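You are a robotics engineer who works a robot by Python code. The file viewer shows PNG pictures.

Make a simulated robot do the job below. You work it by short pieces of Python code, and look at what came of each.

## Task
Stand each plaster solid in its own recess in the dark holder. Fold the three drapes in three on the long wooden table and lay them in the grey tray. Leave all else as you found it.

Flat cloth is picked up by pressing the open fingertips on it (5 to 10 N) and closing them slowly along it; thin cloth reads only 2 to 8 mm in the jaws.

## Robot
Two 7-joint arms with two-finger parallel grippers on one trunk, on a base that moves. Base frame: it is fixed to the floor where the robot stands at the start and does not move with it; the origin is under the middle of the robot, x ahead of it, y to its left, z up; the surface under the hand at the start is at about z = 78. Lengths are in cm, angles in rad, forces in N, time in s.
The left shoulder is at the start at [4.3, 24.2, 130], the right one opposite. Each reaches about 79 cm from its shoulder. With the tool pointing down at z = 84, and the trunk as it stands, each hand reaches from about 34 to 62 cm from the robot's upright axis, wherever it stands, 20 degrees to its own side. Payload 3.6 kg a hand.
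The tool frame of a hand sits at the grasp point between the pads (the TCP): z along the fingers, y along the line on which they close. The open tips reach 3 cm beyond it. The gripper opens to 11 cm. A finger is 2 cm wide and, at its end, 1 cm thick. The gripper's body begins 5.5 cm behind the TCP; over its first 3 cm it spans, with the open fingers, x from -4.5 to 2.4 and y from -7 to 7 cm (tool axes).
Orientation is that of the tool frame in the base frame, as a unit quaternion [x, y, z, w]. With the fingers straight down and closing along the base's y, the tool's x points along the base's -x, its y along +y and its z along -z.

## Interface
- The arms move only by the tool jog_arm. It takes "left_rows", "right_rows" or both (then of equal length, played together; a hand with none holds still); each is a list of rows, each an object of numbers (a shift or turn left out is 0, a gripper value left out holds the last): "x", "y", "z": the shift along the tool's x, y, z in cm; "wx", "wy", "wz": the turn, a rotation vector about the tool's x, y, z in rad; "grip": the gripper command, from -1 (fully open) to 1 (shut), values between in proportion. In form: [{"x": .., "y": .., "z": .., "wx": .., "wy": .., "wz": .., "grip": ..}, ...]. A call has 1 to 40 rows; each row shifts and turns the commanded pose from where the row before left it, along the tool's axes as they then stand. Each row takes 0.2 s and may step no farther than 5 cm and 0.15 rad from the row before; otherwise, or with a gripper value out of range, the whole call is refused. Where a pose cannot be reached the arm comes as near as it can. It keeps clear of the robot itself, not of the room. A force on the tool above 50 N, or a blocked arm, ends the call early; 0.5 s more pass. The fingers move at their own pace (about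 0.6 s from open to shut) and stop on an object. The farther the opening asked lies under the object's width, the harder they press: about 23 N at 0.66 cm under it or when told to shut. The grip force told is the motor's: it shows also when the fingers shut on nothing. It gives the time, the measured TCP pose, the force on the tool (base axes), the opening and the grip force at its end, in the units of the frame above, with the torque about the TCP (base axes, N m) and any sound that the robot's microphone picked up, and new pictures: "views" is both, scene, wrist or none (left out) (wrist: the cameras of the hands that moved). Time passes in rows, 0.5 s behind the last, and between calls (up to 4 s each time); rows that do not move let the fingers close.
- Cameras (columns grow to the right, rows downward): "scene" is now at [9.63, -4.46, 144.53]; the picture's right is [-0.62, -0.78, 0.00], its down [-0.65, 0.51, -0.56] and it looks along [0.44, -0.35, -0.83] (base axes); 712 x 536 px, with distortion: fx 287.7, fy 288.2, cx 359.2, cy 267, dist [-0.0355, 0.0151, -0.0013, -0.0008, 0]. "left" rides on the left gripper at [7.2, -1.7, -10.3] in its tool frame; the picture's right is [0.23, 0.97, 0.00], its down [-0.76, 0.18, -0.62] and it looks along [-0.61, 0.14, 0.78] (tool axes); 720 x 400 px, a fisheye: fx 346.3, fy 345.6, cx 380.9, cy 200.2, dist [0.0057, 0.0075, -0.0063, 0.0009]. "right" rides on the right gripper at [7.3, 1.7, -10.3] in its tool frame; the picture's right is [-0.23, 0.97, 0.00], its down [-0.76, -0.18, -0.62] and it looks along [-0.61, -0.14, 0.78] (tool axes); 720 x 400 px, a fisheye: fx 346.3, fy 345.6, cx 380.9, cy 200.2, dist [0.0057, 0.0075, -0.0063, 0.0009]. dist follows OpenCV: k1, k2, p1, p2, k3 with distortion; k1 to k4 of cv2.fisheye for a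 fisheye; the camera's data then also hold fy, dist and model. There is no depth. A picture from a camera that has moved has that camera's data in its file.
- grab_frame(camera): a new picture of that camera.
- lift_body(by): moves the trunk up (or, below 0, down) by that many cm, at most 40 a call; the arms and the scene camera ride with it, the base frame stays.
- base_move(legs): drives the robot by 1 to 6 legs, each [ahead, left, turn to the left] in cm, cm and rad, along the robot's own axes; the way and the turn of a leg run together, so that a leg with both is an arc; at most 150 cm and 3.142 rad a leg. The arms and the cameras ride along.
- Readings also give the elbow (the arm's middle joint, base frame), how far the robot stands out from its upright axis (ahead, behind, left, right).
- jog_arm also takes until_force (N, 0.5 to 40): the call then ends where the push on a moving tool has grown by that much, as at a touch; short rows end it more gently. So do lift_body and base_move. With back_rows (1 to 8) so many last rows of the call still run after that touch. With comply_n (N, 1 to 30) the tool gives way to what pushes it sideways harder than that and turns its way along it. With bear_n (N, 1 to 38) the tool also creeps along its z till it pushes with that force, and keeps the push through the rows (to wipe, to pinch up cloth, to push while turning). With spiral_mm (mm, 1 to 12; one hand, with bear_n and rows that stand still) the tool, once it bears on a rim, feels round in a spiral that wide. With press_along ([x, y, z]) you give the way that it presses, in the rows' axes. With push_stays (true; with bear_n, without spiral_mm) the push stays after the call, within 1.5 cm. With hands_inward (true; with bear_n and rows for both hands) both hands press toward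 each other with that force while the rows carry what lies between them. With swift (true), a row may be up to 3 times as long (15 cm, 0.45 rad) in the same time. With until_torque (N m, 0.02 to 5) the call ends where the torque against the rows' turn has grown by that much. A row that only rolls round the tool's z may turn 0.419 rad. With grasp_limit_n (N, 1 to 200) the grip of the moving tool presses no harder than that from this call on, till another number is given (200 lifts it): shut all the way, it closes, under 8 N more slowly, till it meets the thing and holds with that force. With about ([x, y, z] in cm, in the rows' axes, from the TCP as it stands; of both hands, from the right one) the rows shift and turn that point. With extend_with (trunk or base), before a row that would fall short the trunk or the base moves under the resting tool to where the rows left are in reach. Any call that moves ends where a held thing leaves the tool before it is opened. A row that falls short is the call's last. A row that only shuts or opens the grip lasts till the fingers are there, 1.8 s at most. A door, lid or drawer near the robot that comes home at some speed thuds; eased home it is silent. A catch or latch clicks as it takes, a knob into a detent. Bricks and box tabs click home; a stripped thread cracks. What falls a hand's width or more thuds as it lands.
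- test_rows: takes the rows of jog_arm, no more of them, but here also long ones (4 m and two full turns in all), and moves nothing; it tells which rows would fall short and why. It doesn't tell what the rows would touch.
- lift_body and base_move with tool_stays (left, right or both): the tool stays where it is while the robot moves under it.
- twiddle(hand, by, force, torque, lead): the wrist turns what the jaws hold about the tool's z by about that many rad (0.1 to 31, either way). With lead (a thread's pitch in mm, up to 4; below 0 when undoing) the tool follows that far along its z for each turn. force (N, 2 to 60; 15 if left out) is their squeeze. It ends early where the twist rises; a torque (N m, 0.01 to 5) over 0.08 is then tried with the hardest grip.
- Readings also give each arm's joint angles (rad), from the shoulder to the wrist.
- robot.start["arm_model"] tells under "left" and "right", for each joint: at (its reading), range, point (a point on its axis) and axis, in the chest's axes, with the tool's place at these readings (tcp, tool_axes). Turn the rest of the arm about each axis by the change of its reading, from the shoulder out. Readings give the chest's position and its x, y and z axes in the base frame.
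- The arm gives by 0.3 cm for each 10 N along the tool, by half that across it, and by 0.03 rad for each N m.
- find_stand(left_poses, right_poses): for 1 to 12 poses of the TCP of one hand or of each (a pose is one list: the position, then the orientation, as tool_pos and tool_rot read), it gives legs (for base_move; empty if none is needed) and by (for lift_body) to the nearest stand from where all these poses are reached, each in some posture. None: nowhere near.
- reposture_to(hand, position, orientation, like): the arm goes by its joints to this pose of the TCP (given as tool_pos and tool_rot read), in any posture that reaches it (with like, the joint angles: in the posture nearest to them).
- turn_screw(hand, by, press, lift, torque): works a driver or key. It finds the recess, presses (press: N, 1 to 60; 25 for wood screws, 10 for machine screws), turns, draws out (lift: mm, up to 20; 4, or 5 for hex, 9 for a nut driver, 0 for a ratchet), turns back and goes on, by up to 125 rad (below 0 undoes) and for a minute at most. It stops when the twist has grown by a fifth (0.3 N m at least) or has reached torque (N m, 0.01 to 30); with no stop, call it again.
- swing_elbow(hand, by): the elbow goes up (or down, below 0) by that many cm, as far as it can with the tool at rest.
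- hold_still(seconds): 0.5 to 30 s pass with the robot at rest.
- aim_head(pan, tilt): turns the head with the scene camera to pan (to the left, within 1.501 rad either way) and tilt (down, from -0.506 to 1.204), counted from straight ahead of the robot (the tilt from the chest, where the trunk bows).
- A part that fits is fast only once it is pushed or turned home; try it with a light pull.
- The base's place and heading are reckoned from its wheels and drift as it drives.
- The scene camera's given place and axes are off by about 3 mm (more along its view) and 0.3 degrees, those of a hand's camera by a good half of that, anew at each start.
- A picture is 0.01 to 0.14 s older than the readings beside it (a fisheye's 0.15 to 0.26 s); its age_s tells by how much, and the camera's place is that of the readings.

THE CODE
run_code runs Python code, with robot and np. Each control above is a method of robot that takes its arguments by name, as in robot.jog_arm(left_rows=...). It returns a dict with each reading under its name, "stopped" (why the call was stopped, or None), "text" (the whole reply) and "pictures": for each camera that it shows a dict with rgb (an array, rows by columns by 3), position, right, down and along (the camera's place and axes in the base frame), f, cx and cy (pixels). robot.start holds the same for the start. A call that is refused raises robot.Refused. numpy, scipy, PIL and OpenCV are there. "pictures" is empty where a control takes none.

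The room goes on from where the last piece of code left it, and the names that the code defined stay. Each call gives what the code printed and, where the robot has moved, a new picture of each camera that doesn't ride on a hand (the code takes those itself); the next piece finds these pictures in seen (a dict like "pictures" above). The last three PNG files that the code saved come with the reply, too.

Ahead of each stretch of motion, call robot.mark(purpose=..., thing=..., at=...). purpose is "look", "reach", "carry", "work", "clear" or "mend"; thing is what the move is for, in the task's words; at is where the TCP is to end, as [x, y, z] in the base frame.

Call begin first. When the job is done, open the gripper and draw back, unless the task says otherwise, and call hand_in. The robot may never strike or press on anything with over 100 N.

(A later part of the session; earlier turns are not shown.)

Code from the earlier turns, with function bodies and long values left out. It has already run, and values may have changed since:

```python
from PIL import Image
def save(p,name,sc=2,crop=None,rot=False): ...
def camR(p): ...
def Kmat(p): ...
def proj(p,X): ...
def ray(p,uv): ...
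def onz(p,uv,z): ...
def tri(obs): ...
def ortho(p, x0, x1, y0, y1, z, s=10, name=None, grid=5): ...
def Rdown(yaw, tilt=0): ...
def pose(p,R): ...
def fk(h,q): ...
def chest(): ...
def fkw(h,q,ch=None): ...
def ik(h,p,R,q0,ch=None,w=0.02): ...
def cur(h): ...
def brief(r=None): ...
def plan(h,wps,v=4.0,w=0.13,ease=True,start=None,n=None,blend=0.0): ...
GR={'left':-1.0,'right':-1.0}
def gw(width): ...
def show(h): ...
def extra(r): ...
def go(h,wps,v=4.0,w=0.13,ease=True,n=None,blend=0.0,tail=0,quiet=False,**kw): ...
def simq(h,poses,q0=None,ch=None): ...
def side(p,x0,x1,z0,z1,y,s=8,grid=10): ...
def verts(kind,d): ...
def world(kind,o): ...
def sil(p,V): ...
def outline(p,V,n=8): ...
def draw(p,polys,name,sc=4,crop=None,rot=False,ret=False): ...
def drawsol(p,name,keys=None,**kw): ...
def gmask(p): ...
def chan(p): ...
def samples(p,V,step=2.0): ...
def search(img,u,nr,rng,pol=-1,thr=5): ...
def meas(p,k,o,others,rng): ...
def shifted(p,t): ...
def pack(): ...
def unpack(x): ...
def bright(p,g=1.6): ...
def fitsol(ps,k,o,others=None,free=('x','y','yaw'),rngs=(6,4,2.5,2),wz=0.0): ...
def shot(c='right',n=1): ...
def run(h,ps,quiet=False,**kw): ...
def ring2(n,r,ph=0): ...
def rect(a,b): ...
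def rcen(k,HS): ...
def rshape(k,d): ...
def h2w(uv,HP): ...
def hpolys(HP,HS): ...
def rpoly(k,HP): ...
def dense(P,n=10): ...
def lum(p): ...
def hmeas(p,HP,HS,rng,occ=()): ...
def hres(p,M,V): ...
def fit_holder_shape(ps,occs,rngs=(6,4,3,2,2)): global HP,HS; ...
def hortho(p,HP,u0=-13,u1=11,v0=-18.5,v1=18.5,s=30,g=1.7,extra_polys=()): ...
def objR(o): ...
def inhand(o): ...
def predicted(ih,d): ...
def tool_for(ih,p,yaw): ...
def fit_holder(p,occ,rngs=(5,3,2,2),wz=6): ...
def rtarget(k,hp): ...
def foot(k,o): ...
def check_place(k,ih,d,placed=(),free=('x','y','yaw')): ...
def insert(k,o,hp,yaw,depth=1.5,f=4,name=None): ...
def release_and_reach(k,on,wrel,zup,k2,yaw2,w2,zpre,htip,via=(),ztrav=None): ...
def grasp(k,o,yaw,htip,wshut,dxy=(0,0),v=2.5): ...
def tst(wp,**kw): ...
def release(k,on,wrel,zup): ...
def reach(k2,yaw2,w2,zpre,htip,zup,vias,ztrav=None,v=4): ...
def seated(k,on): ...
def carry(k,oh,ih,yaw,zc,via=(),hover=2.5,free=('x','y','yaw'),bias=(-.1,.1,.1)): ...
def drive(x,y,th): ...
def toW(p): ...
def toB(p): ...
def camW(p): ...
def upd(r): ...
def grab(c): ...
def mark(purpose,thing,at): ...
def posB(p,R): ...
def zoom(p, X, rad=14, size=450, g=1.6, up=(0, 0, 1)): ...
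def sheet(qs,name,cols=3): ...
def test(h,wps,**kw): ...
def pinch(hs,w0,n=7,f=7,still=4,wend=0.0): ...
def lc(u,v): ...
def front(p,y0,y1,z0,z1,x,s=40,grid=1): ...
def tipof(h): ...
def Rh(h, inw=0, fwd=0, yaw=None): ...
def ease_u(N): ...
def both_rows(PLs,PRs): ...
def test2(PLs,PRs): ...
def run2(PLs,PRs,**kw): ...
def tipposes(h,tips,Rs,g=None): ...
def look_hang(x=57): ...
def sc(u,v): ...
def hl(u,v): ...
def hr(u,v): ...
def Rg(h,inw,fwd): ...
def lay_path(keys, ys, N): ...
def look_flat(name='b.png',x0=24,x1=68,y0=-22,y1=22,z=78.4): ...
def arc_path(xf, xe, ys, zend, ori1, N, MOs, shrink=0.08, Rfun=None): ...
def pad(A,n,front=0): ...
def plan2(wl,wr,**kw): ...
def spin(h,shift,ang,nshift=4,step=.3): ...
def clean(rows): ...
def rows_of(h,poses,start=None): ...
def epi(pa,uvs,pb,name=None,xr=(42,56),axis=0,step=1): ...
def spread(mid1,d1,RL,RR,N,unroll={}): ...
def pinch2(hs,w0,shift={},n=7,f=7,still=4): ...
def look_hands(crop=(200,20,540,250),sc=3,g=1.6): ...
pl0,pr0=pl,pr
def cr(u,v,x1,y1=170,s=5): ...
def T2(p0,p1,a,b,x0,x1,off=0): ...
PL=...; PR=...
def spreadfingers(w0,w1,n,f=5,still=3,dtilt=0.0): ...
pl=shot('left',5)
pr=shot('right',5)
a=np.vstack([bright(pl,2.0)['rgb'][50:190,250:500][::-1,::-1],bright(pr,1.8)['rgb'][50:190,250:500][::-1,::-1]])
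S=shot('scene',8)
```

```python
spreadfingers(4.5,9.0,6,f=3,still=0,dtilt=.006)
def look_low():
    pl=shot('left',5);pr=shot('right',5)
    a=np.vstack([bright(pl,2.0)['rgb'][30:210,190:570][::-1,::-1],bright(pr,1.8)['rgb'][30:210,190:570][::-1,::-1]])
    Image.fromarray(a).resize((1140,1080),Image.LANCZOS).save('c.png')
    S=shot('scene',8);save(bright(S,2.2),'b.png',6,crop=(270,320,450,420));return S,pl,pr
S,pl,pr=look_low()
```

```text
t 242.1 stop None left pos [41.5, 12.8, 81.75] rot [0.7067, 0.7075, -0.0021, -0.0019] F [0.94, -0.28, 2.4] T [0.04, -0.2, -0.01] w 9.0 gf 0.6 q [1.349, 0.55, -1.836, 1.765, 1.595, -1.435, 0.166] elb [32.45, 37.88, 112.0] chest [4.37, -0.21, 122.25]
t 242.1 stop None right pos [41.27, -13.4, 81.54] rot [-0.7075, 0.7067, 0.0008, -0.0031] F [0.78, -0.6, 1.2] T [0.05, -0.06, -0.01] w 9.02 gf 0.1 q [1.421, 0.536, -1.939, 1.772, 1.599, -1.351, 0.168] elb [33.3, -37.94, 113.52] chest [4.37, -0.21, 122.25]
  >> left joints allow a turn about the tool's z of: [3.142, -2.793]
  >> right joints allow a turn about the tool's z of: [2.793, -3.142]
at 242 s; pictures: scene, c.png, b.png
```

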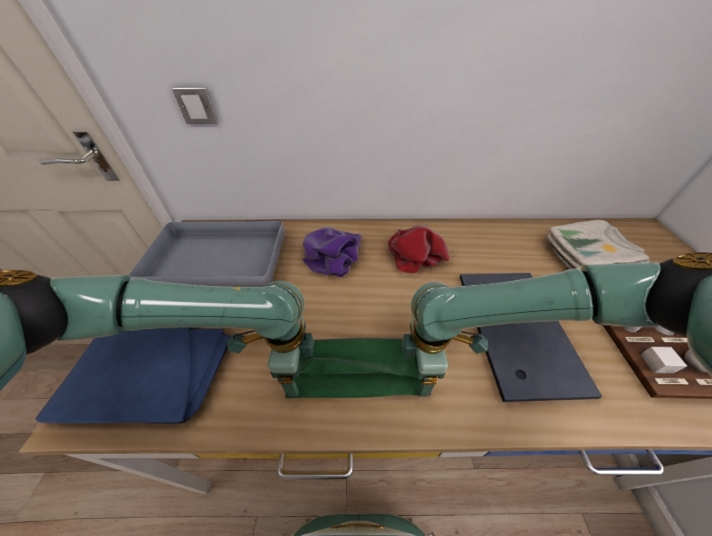

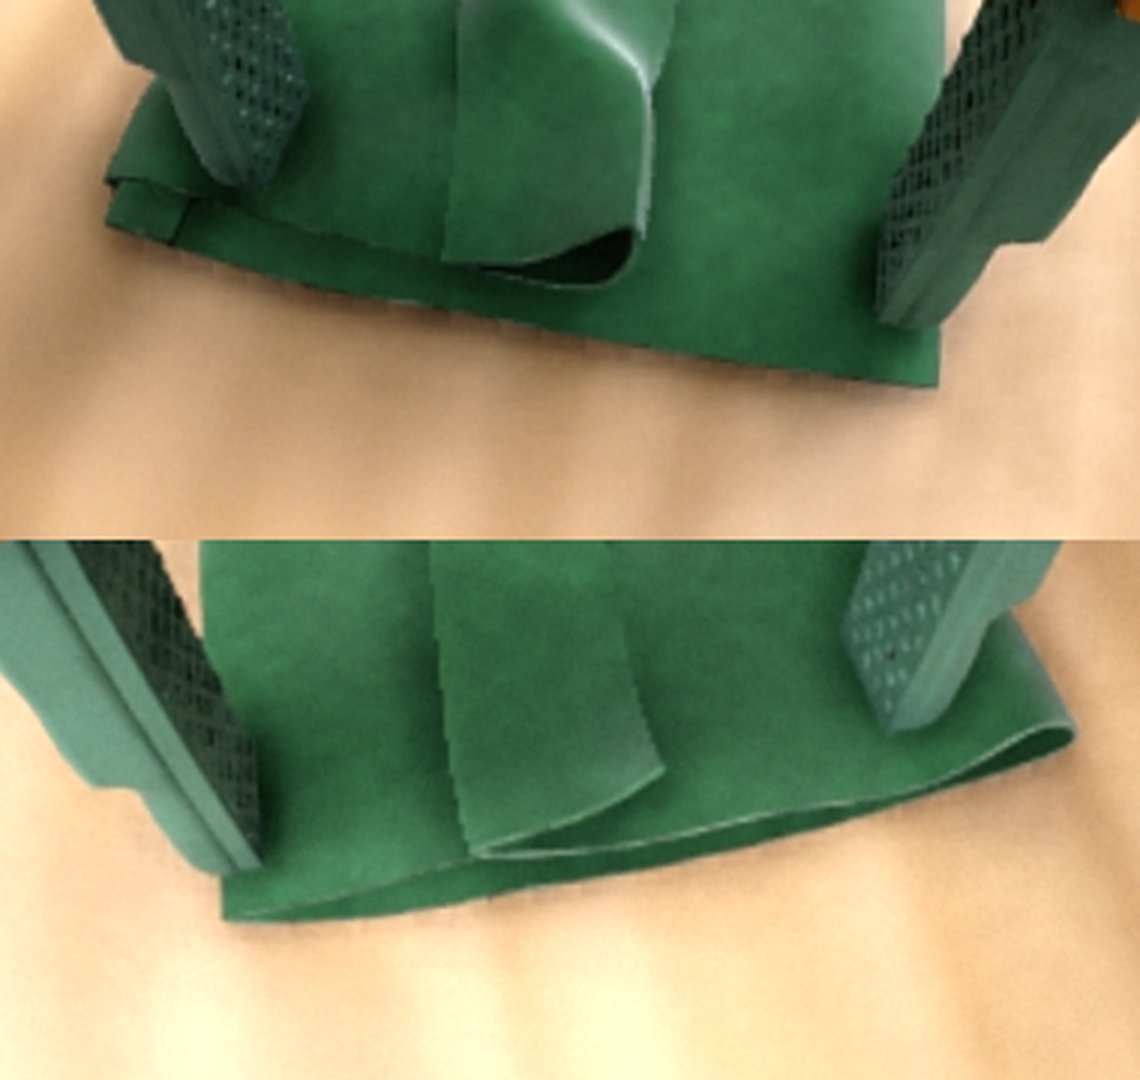

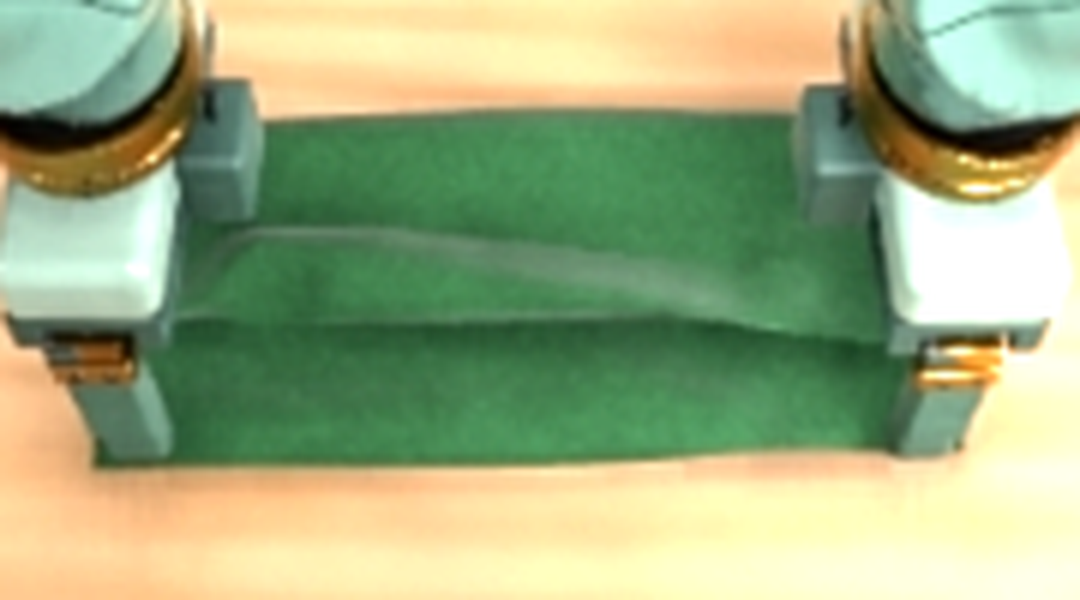

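```python
def lo(u,v,off=0): return (570-.5-u/3,210-.5-(v-off)/3)
def ony(p,uv,y): d=ray(p,uv)[0];return p['position']+d*(y-p['position'][1])/d[1]
for y in(-14.6,-14.9,-15.2):
    print(y,'corner',ony(pr,lo(664,771,540),y).round(2),'fold',ony(pr,lo(470,853,540),y).round(2))
for y in(14.0,14.2,14.45):
    print(y,'corner',ony(pl,lo(443,260),y).round(2),'top',ony(pl,lo(632,226),y).round(2),'bottom',ony(pl,lo(590,287),y).round(2))
print(onz(pl,lo(460,10),79.3),onz(pr,lo(606,545,540),79.5),onz(pr,lo(432,545,540),79.3))
Image.fromarray(np.vstack([bright(pl,1.8)['rgb'][::-1,::-1],bright(pr,1.6)['rgb'][::-1,::-1]])).resize((1080,1200)).save('c.png')
```

```text
-14.6 corner [ 42.39 -14.6   79.14] fold [ 39.55 -14.6   77.72]
-14.9 corner [ 42.26 -14.9   79.77] fold [ 39.55 -14.9   78.42]
-15.2 corner [ 42.12 -15.2   80.41] fold [ 39.55 -15.2   79.12]
14.0 corner [43.03 14.   78.26] top [40.33 14.   80.56] bottom [40.82 14.   78.45]
14.2 corner [42.92 14.2  78.71] top [40.31 14.2  80.94] bottom [40.78 14.2  78.9 ]
14.45 corner [42.79 14.45 79.29] top [40.29 14.45 81.42] bottom [40.74 14.45 79.47]
[[43.817 10.17  79.3  ]] [[ 42.531 -10.765  79.5  ]] [[39.878 -9.973 79.3  ]]
at 242 s; pictures: c.png
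```

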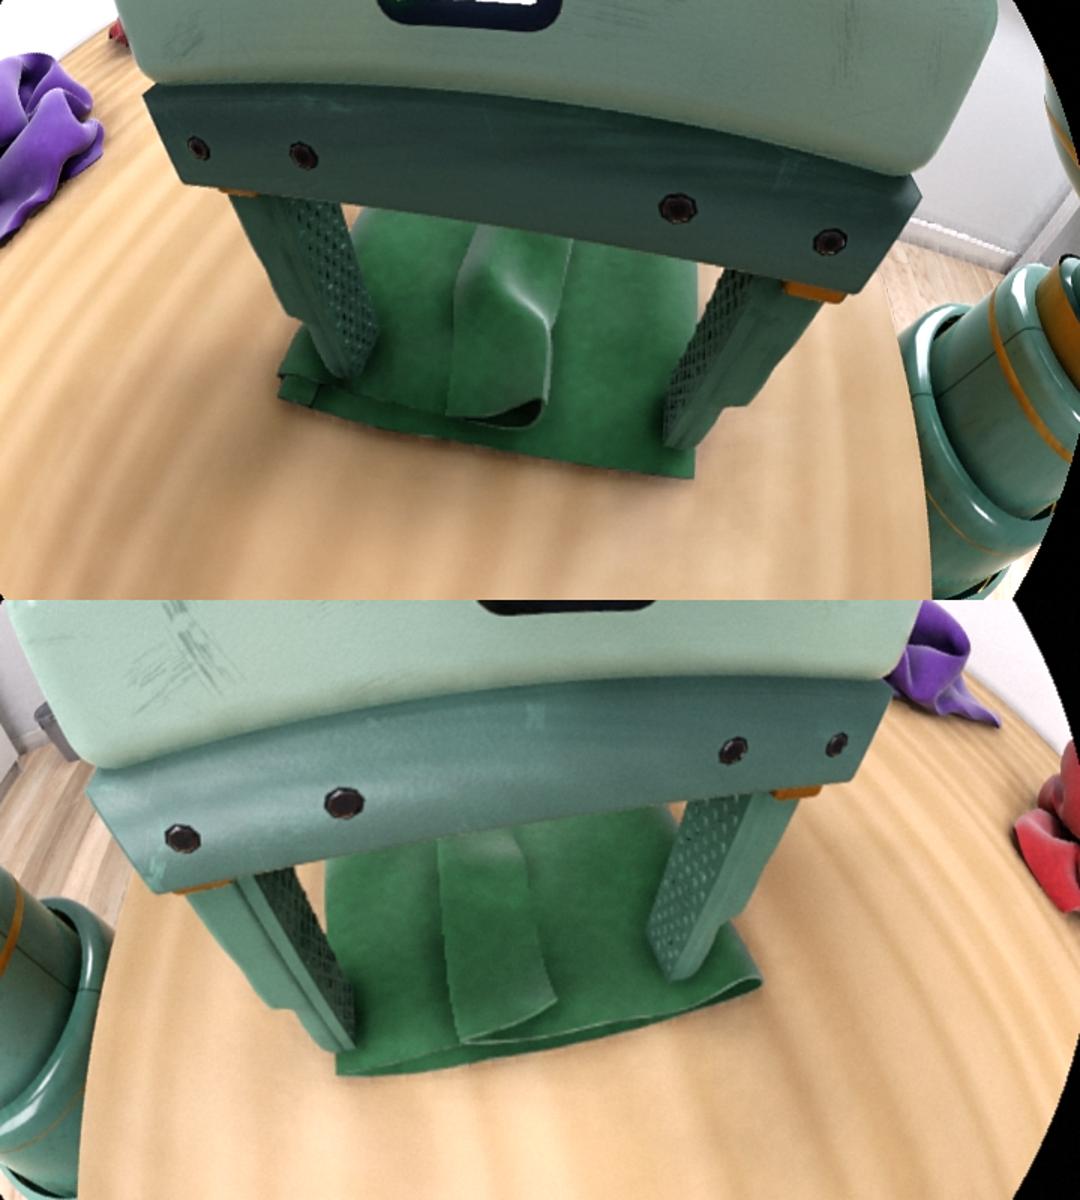

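```python
pr0=pr
def pose_far(h,x,y,z,fwd,w,inw=0):
    # pose whose FAR finger's inner tip edge is at (x,y,z)
    R=Rh(h,inw,fwd);ydir=R.apply([0,1,0]);ydir*=np.sign(ydir[0])
    return (np.array([x,y,z])-ydir*w/2-R.apply([0,0,3]),R,gw(w))
ps=[pose_far('right',45.7,-13.45,78.9,-.03,8.6),pose_far('right',45.2,-13.7,79.15,-.13,7.4),pose_far('right',44.5,-13.95,79.25,-.25,6.0),pose_far('right',43.9,-14.1,79.3,-.35,5.0),pose_far('right',43.6,-14.1,79.3,-.4,4.6)]
print(robot.test_rows(right_rows=rows_of('right',ps))['text'])
mark('mend','green drape',ps[-1][0]);run('right',ps)
pr=shot('right',6)
Image.fromarray(bright(pr,1.8)['rgb'][30:210,250:520][::-1,::-1]).resize((1080,720),Image.LANCZOS).save('c.png')
```

```text
every row is in reach
t 243.4 stop None right pos [42.68, -14.12, 82.91] rot [-0.6914, 0.6944, 0.1433, -0.1386] F [1.13, -0.15, 0.0] T [0.01, 0.14, -0.01] w 4.63 gf 0.1 q [1.424, 0.433, -1.883, 1.393, 2.224, -1.6, -0.173] elb [34.63, -34.97, 113.5] chest [4.4, -0.22, 122.25]
  >> right joints allow a turn about the tool's z of: [3.491, -3.142]
at 243 s; pictures: scene, c.png
```

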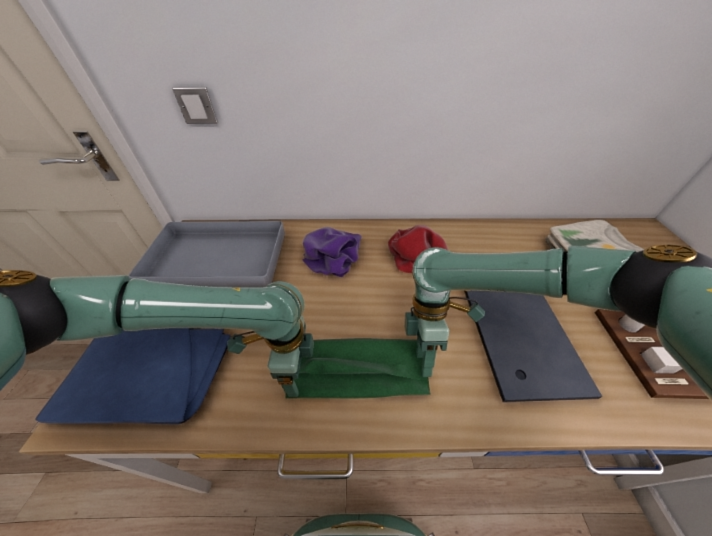

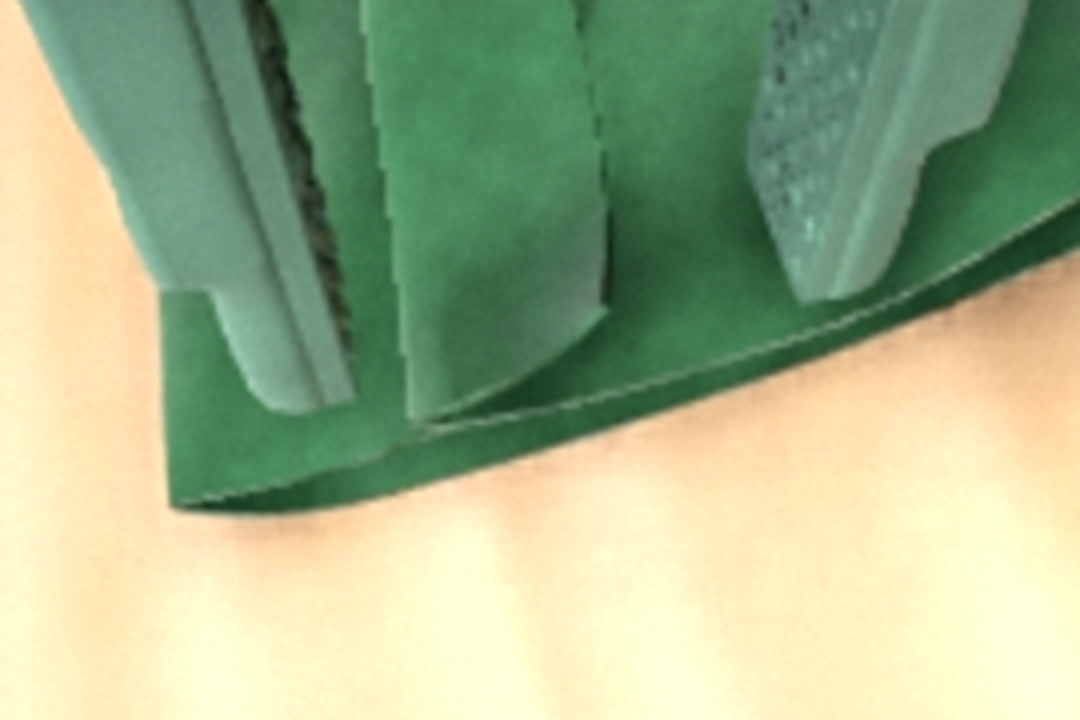

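```python
def lo4(u,v): return (520-.5-u/4,210-.5-v/4)
print(tri([(pr0,lo(664,771,540)),(pr,lo4(607,309))]))
print(tri([(pr0,lo(470,853,540)),(pr,lo4(412,418))]))
print('near fold',tri([(pr0,lo(222,919,540)),(pr,lo4(172,506))]))
p,R=cur('right')
for a in(-1,1):
    X=p+R.apply([a,-2.315,3]);uv=proj(pr,X)[0];print(X.round(2),(519.5-uv[0])*4,(209.5-uv[1])*4)
    X=p+R.apply([a,2.315,3]);uv=proj(pr,X)[0];print(X.round(2),(519.5-uv[0])*4,(209.5-uv[1])*4)
```

```text
(array([ 42.052, -15.285,  80.78 ]), [array([0.3, 2.2]), array([-0.6, -1.9])])
(array([ 39.579, -15.593,  80.488]), [array([0.4, 4.8]), array([-1., -4.])])
near fold (array([ 36.6  , -15.902,  80.841]), [array([-0. ,  8.5]), array([-1. , -6.6])])
[ 43.64 -13.1   79.25] 730.8522972307633 149.22505291344805
[ 39.38 -13.09  81.06] 338.28834697784737 225.62581084546844
[ 43.63 -15.1   79.24] 784.1282213637464 295.44047869315773
[ 39.37 -15.09  81.05] 365.9310858712065 383.25170112796553
at 243 s; pictures: none, as the robot has not moved
```

```python
K=[(43.0,79.15,-.4,4.3),(42.2,79.15,-.4,3.8),(41.5,79.2,-.4,3.2),(40.9,79.35,-.36,2.6),(40.4,79.6,-.3,2.0),(40.1,79.8,-.24,1.6)]
ps=[pose_far('right',x,-14.3,z,f,w) for x,z,f,w in K]
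mark('mend','green drape',ps[-1][0]);run('right',ps)
pr=shot('right',6)
Image.fromarray(bright(pr,1.8)['rgb'][30:210,250:520][::-1,::-1]).resize((1080,720),Image.LANCZOS).save('c.png')
S=shot('scene',8);save(bright(S,2.2),'b.png',6,crop=(270,320,450,420))
```

```text
t 245.0 stop None right pos [40.08, -14.34, 82.91] rot [-0.7023, 0.7012, 0.0834, -0.0896] F [0.94, -0.28, 0.0] T [0.03, 0.14, -0.01] w 1.61 gf 0.1 q [1.443, 0.525, -1.916, 1.667, 1.953, -1.464, 0.002] elb [33.66, -37.69, 114.2] chest [4.38, -0.22, 122.25]
  >> right joints allow a turn about the tool's z of: [3.316, -3.142]
at 245 s; pictures: scene, c.png, b.png
```

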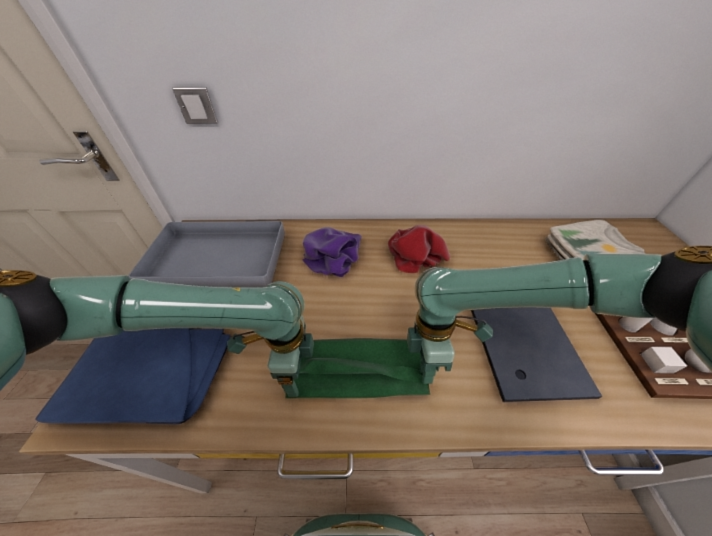

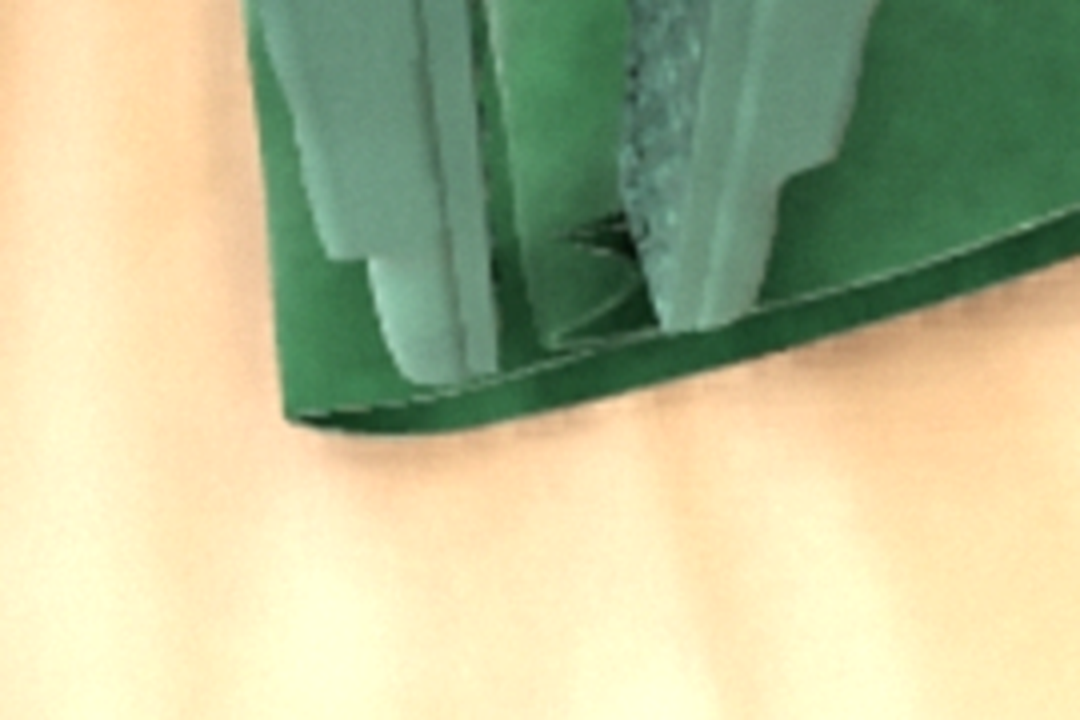

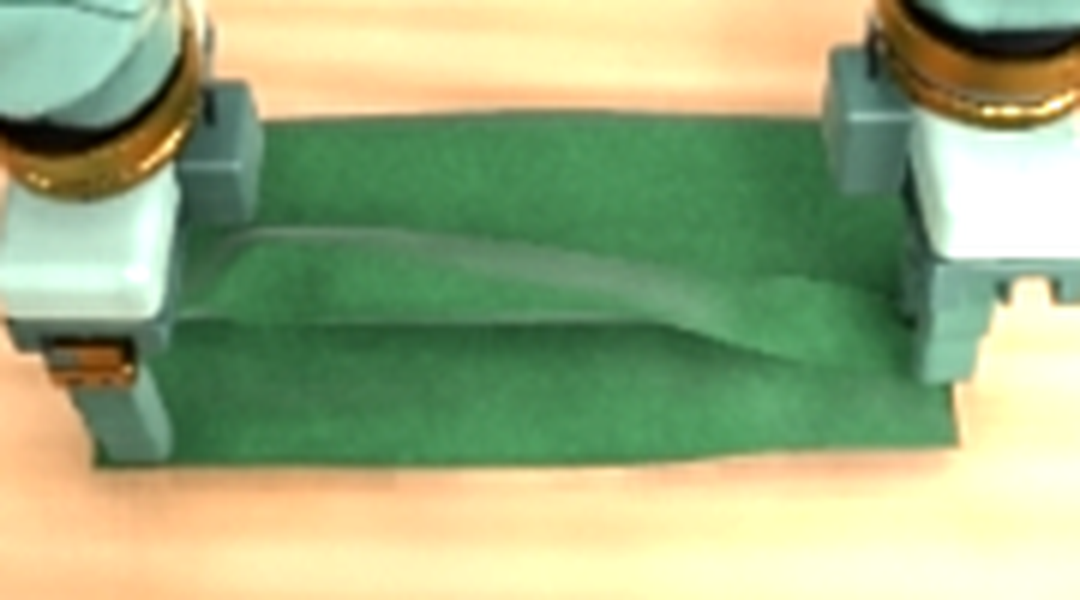

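```python
K=[(39.8,79.8,-.2,1.0),(39.5,79.8,-.16,.4),(39.3,79.8,-.12,0),(39.3,79.8,-.1,0),(39.1,80.2,-.03,0),(38.8,80.9,.08,0),(38.4,81.4,.2,0),(38.2,81.5,.26,0)]
ps=[pose_far('right',x,-14.3,z,f,w) for x,z,f,w in K]
mark('mend','green drape',ps[-1][0]);run('right',ps)
pr=shot('right',6)
Image.fromarray(bright(pr,1.8)['rgb'][30:210,250:520][::-1,::-1]).resize((1080,720),Image.LANCZOS).save('c.png')
S=shot('scene',8);save(bright(S,2.2),'b.png',6,crop=(270,320,450,420))
```

```text
t 247.0 stop None right pos [37.36, -14.3, 84.37] rot [-0.7, 0.7019, -0.0921, 0.0942] F [-0.33, -0.55, -0.4] T [0.06, -0.05, 0.01] w 0.0 gf 18.3 q [1.44, 0.639, -2.018, 2.14, 1.199, -1.466, 0.599] elb [31.86, -40.85, 114.4] chest [4.35, -0.24, 122.34]
  >> right joints allow a turn about the tool's z of: [2.618, -3.84]
at 247 s; pictures: scene, c.png, b.png
```

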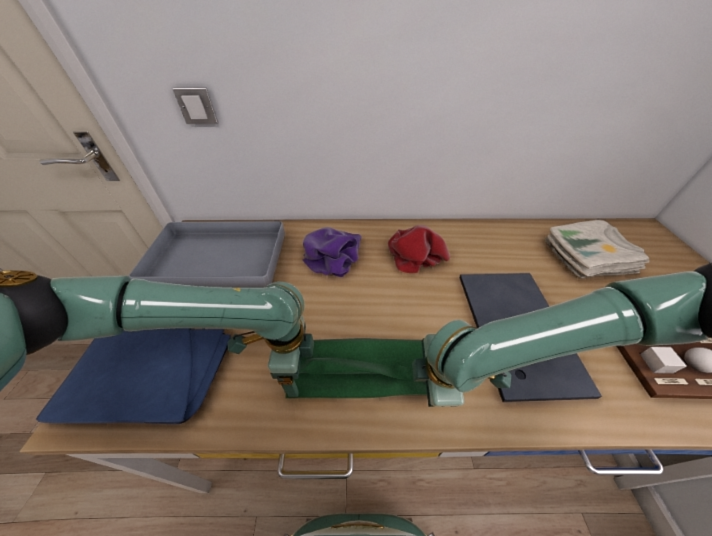

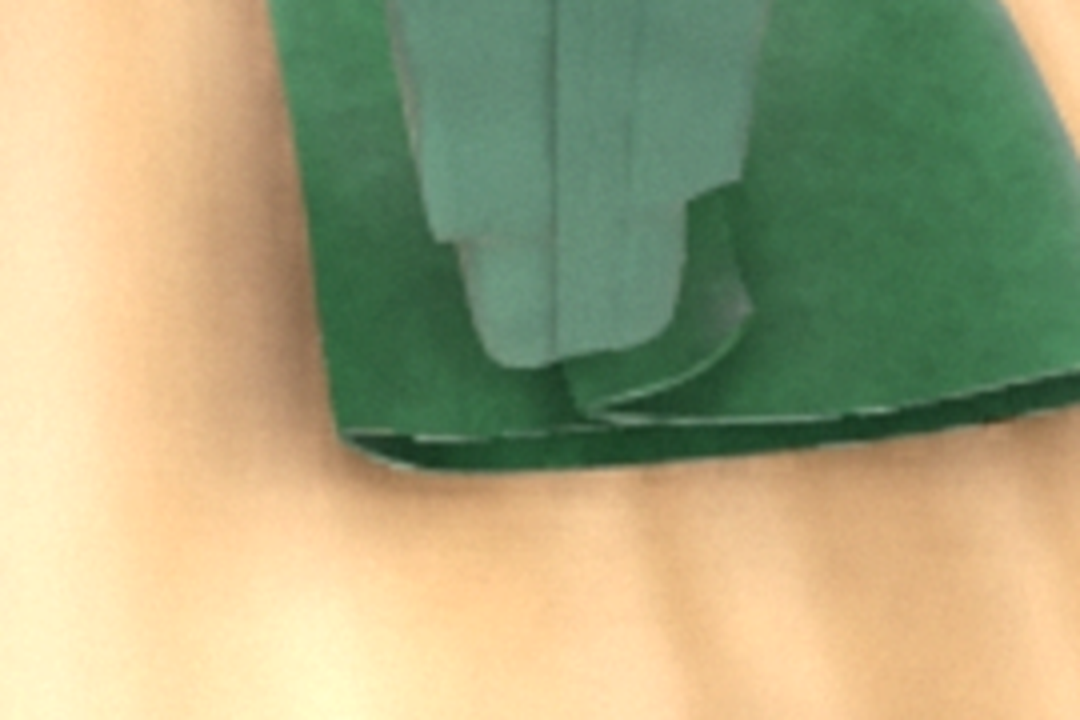

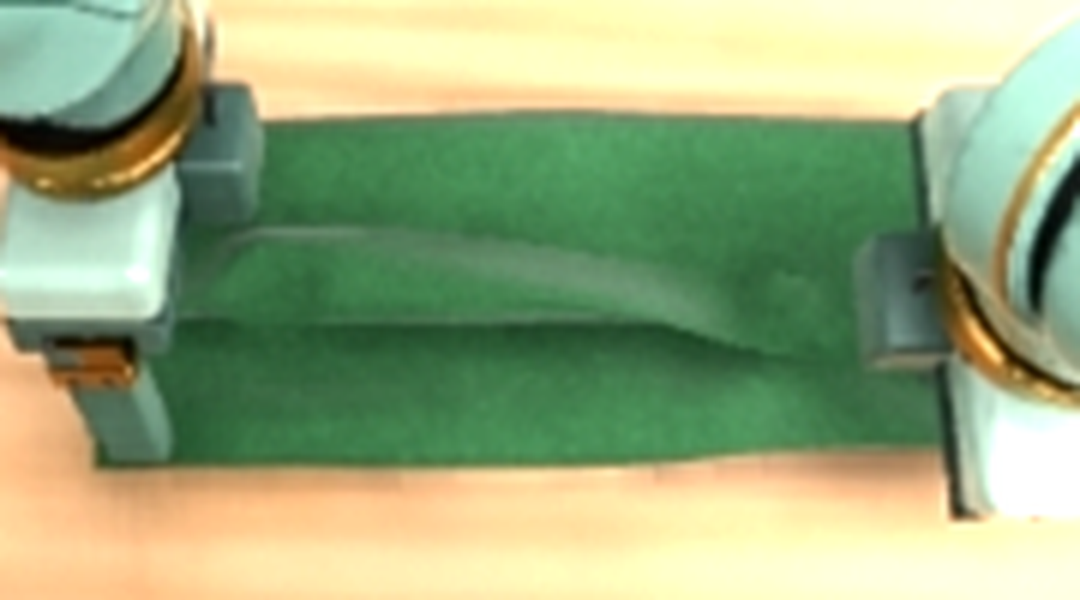

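```python
pr0=pr
K=[(39.3,81.7,.18,1.2),(40.8,81.7,.06,2.6),(42.0,81.2,-.07,3.8),(42.5,80.0,-.18,4.4),(42.3,79.2,-.25,4.4),(42.0,79.05,-.25,4.2)]
ps=[pose_far('right',x,-14.3,z,f,w) for x,z,f,w in K]
mark('mend','green drape',ps[-1][0]);run('right',ps)
pr=shot('right',6)
Image.fromarray(bright(pr,1.8)['rgb'][30:210,250:520][::-1,::-1]).resize((1080,720),Image.LANCZOS).save('c.png')
print(tri([(pr0,lo4(752,312)),(pr0,lo4(752,312))]) if 0 else '')
for y in(-14.6,-14.9,-15.2):
    print(y,'corner',ony(pr0,lo4(752,312),y).round(2),'fold',ony(pr0,lo4(585,415),y).round(2))
```

```text
t 248.8 stop None right pos [40.7, -14.25, 82.45] rot [-0.7041, 0.6989, 0.0906, -0.0871] F [0.85, -0.29, -0.1] T [0.04, 0.12, -0.01] w 4.11 gf 0.1 q [1.449, 0.51, -1.937, 1.623, 1.972, -1.429, -0.054] elb [33.8, -37.17, 114.4] chest [4.35, -0.24, 122.34]
  >> right joints allow a turn about the tool's z of: [3.316, -3.142]

-14.6 corner [ 40.96 -14.6   80.41] fold [ 39.49 -14.6   77.88]
-14.9 corner [ 40.62 -14.9   80.99] fold [ 39.21 -14.9   78.57]
-15.2 corner [ 40.28 -15.2   81.57] fold [ 38.93 -15.2   79.26]
at 249 s; pictures: scene, c.png
```

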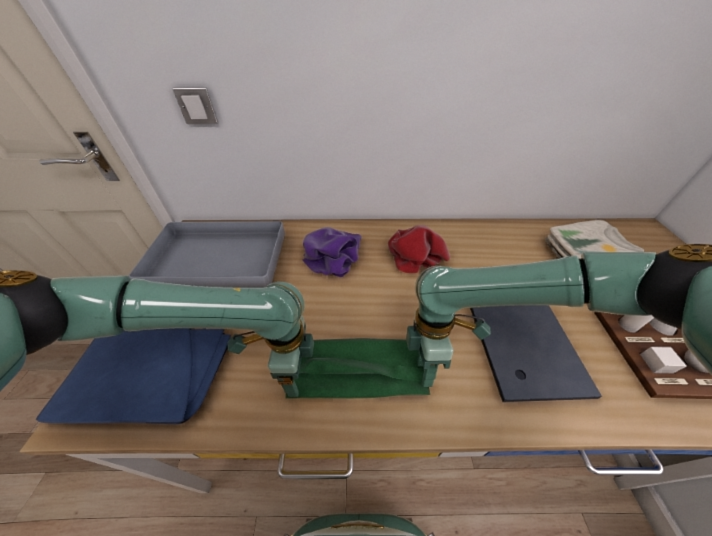

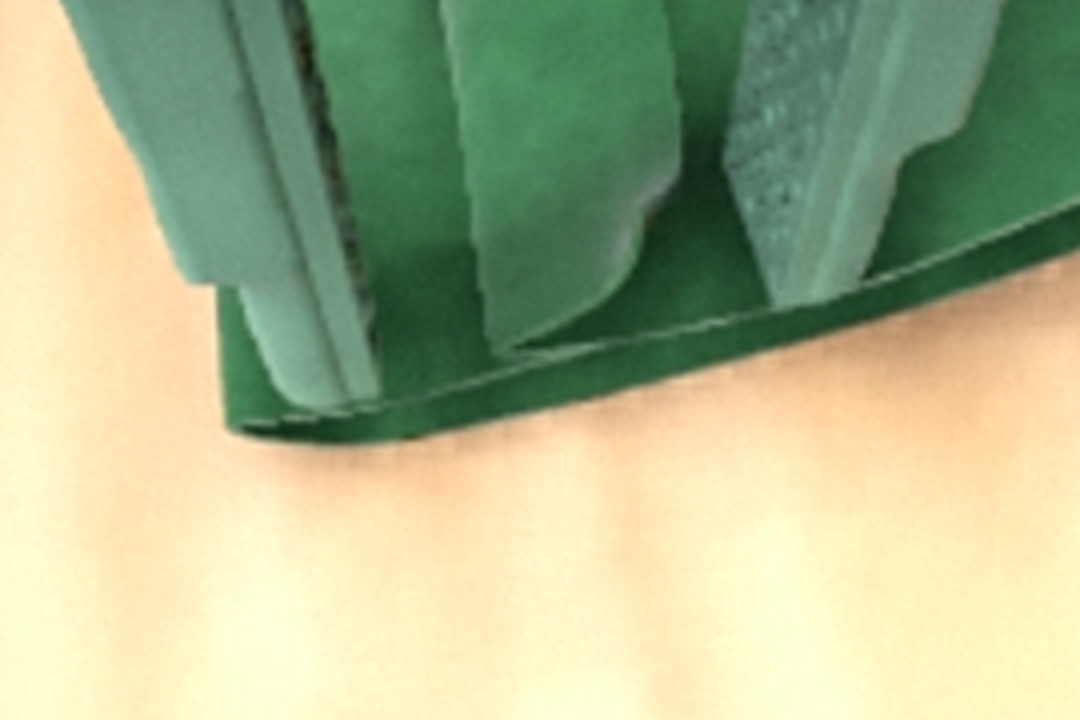

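```python
K=[(41.5,79.05,-.25,3.5),(41.0,79.05,-.25,2.7),(40.5,79.05,-.24,1.9),(40.0,79.05,-.22,1.1),(39.6,79.05,-.2,.4),(39.4,79.05,-.2,0),(39.4,79.05,-.2,0)]
ps=[pose_far('right',x,-14.2,z,f,w) for x,z,f,w in K]
mark('mend','green drape',ps[-1][0]);run('right',ps)
pr=shot('right',6)
Image.fromarray(bright(pr,1.8)['rgb'][30:210,250:520][::-1,::-1]).resize((1080,720),Image.LANCZOS).save('c.png')
S=shot('scene',8);save(bright(S,2.2),'b.png',6,crop=(270,320,450,420))
```

```text
t 250.9 stop None right pos [40.03, -14.26, 82.05] rot [-0.7023, 0.7049, 0.0685, -0.0716] F [1.03, -0.17, 0.0] T [0.01, 0.12, 0.0] w 0.18 gf 22.6 q [1.447, 0.524, -1.953, 1.686, 1.878, -1.395, 0.017] elb [33.65, -37.61, 114.3] chest [4.35, -0.24, 122.34]
  >> right joints allow a turn about the tool's z of: [3.142, -3.142]
at 251 s; pictures: scene, c.png, b.png
```

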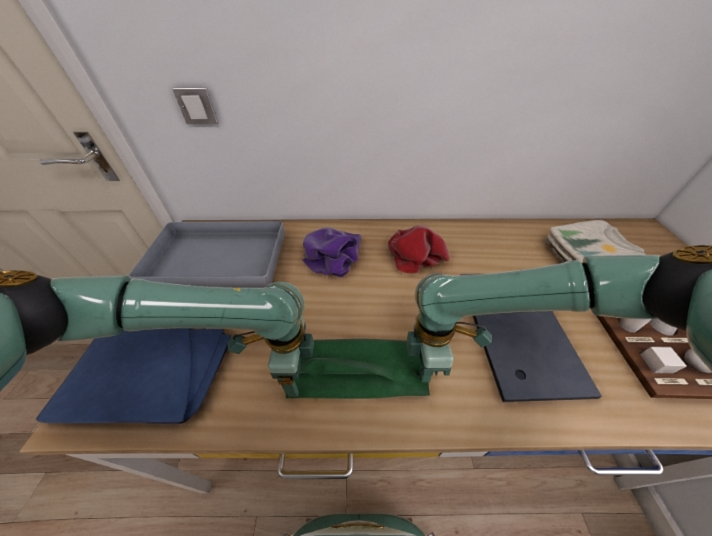

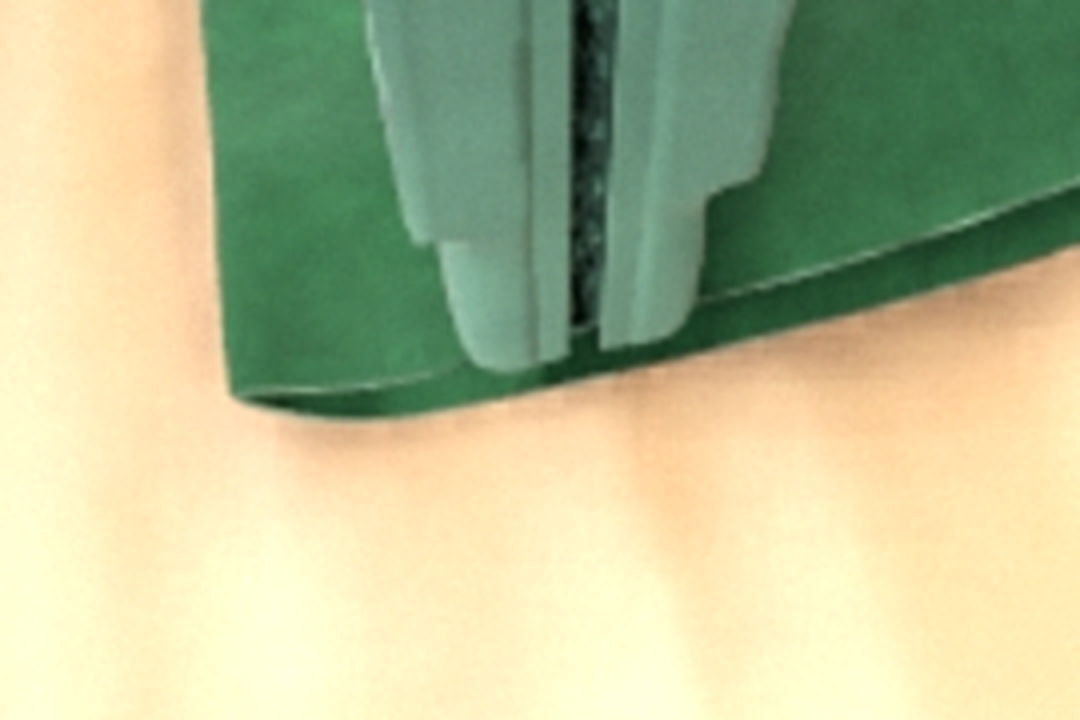

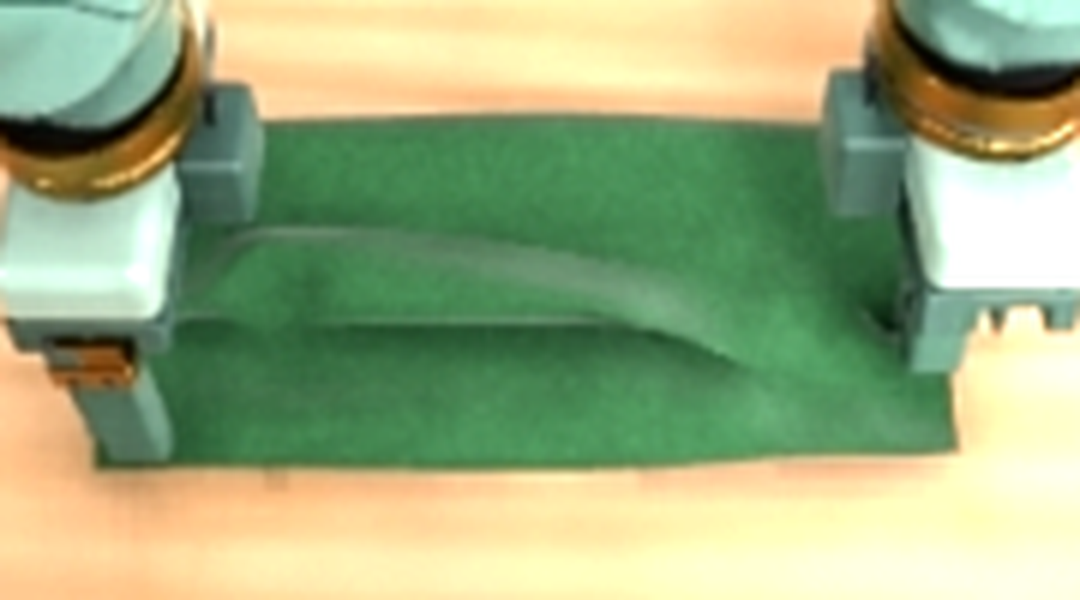

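```python
K=[(39.35,79.5,-.15,0),(39.1,80.5,-.06,0),(38.7,81.5,.04,0),(38.4,82.1,.12,0),(38.3,82.3,.15,0)]
ps=[pose_far('right',x,-14.3,z,f,w) for x,z,f,w in K]
mark('mend','green drape',ps[-1][0]);run('right',ps)
S,pl,pr=look_low()
```

```text
t 252.3 stop None right pos [37.8, -14.24, 85.25] rot [-0.7044, 0.7058, -0.0526, 0.0545] F [-0.13, -0.52, -0.6] T [0.07, -0.01, 0.01] w 0.18 gf 22.9 q [1.503, 0.627, -2.011, 2.087, 1.382, -1.41, 0.475] elb [32.51, -40.47, 116.0] chest [4.35, -0.24, 122.34]
  >> right joints allow a turn about the tool's z of: [2.443, -3.665]
at 252 s; pictures: scene, c.png, b.png
```

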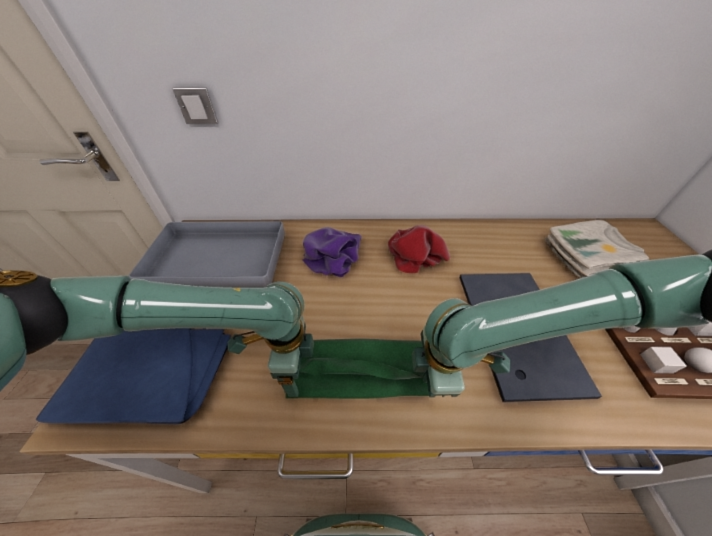

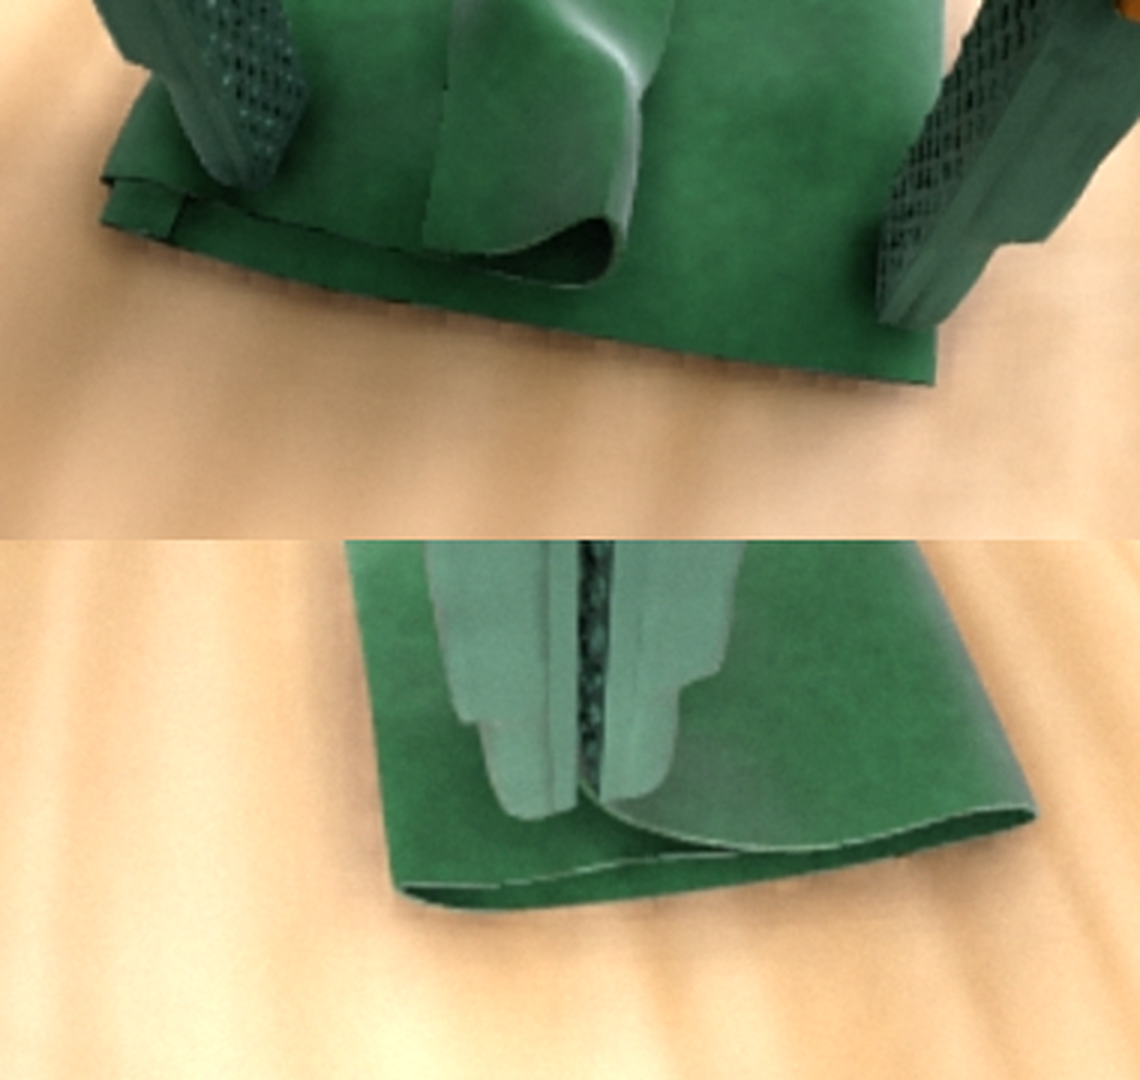

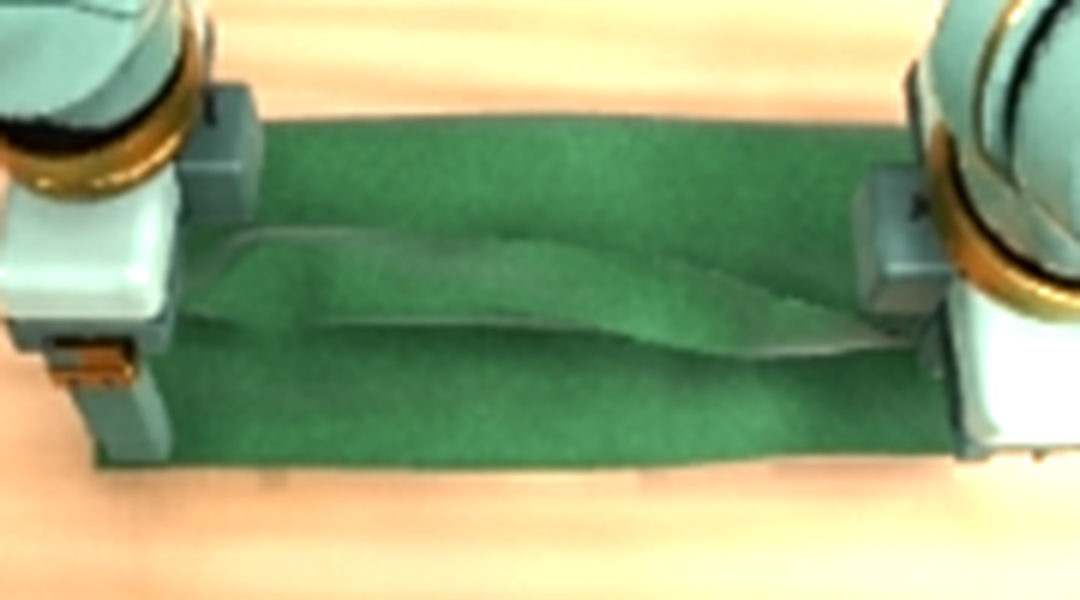

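```python
def wp(p): return (p[0],p[1],p[2])
wl=[pose_far('left',46,12.6,82.2,-.05,8.6),pose_far('left',46,0,83.2,-.2,7.5,.1),pose_far('left',45.8,-1.5,81.5,-.2,7.2,.1),pose_far('left',45.6,-1.5,79.4,-.2,7,.1)]
wr=[pose_far('right',39.0,-14.0,83.7,.15,0,.3)]
PL,PR=plan2(wl,wr,v=2.8,blend=.6)
if test2(PL,PR):
    mark('mend','green drape',PL[-1][0]);run2(PL,PR)
    S,pl,pr=look_low()
    Image.fromarray(np.vstack([bright(pl,1.8)['rgb'][::-1,::-1],bright(pr,1.6)['rgb'][::-1,::-1]])).resize((1080,1200)).save('c.png')
```

```text
9 rows: every row is in reach
t 254.5 stop None left pos [42.75, -1.2, 82.92] rot [0.6987, 0.7059, -0.1097, -0.038] F [-0.28, -0.14, -0.1] T [0.01, -0.02, -0.01] w 6.99 gf 0.0 q [1.323, 0.15, -1.735, 1.325, 1.937, -1.494, 0.049] elb [35.35, 25.86, 110.49] chest [4.37, -0.24, 122.34]
t 254.5 stop None right pos [38.61, -14.86, 86.5] rot [-0.7065, 0.6888, 0.0521, 0.154] F [-0.47, -0.26, -0.6] T [0.05, -0.03, -0.02] w 0.18 gf 23.2 q [1.443, 0.846, -1.918, 2.112, 1.319, -1.056, 0.11] elb [28.19, -45.87, 115.7] chest [4.37, -0.24, 122.34]
  >> left joints allow a turn about the tool's z of: [3.142, -3.491]
  >> right joints allow a turn about the tool's z of: [2.967, -3.316]
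at 254 s; pictures: scene, b.png, c.png
```

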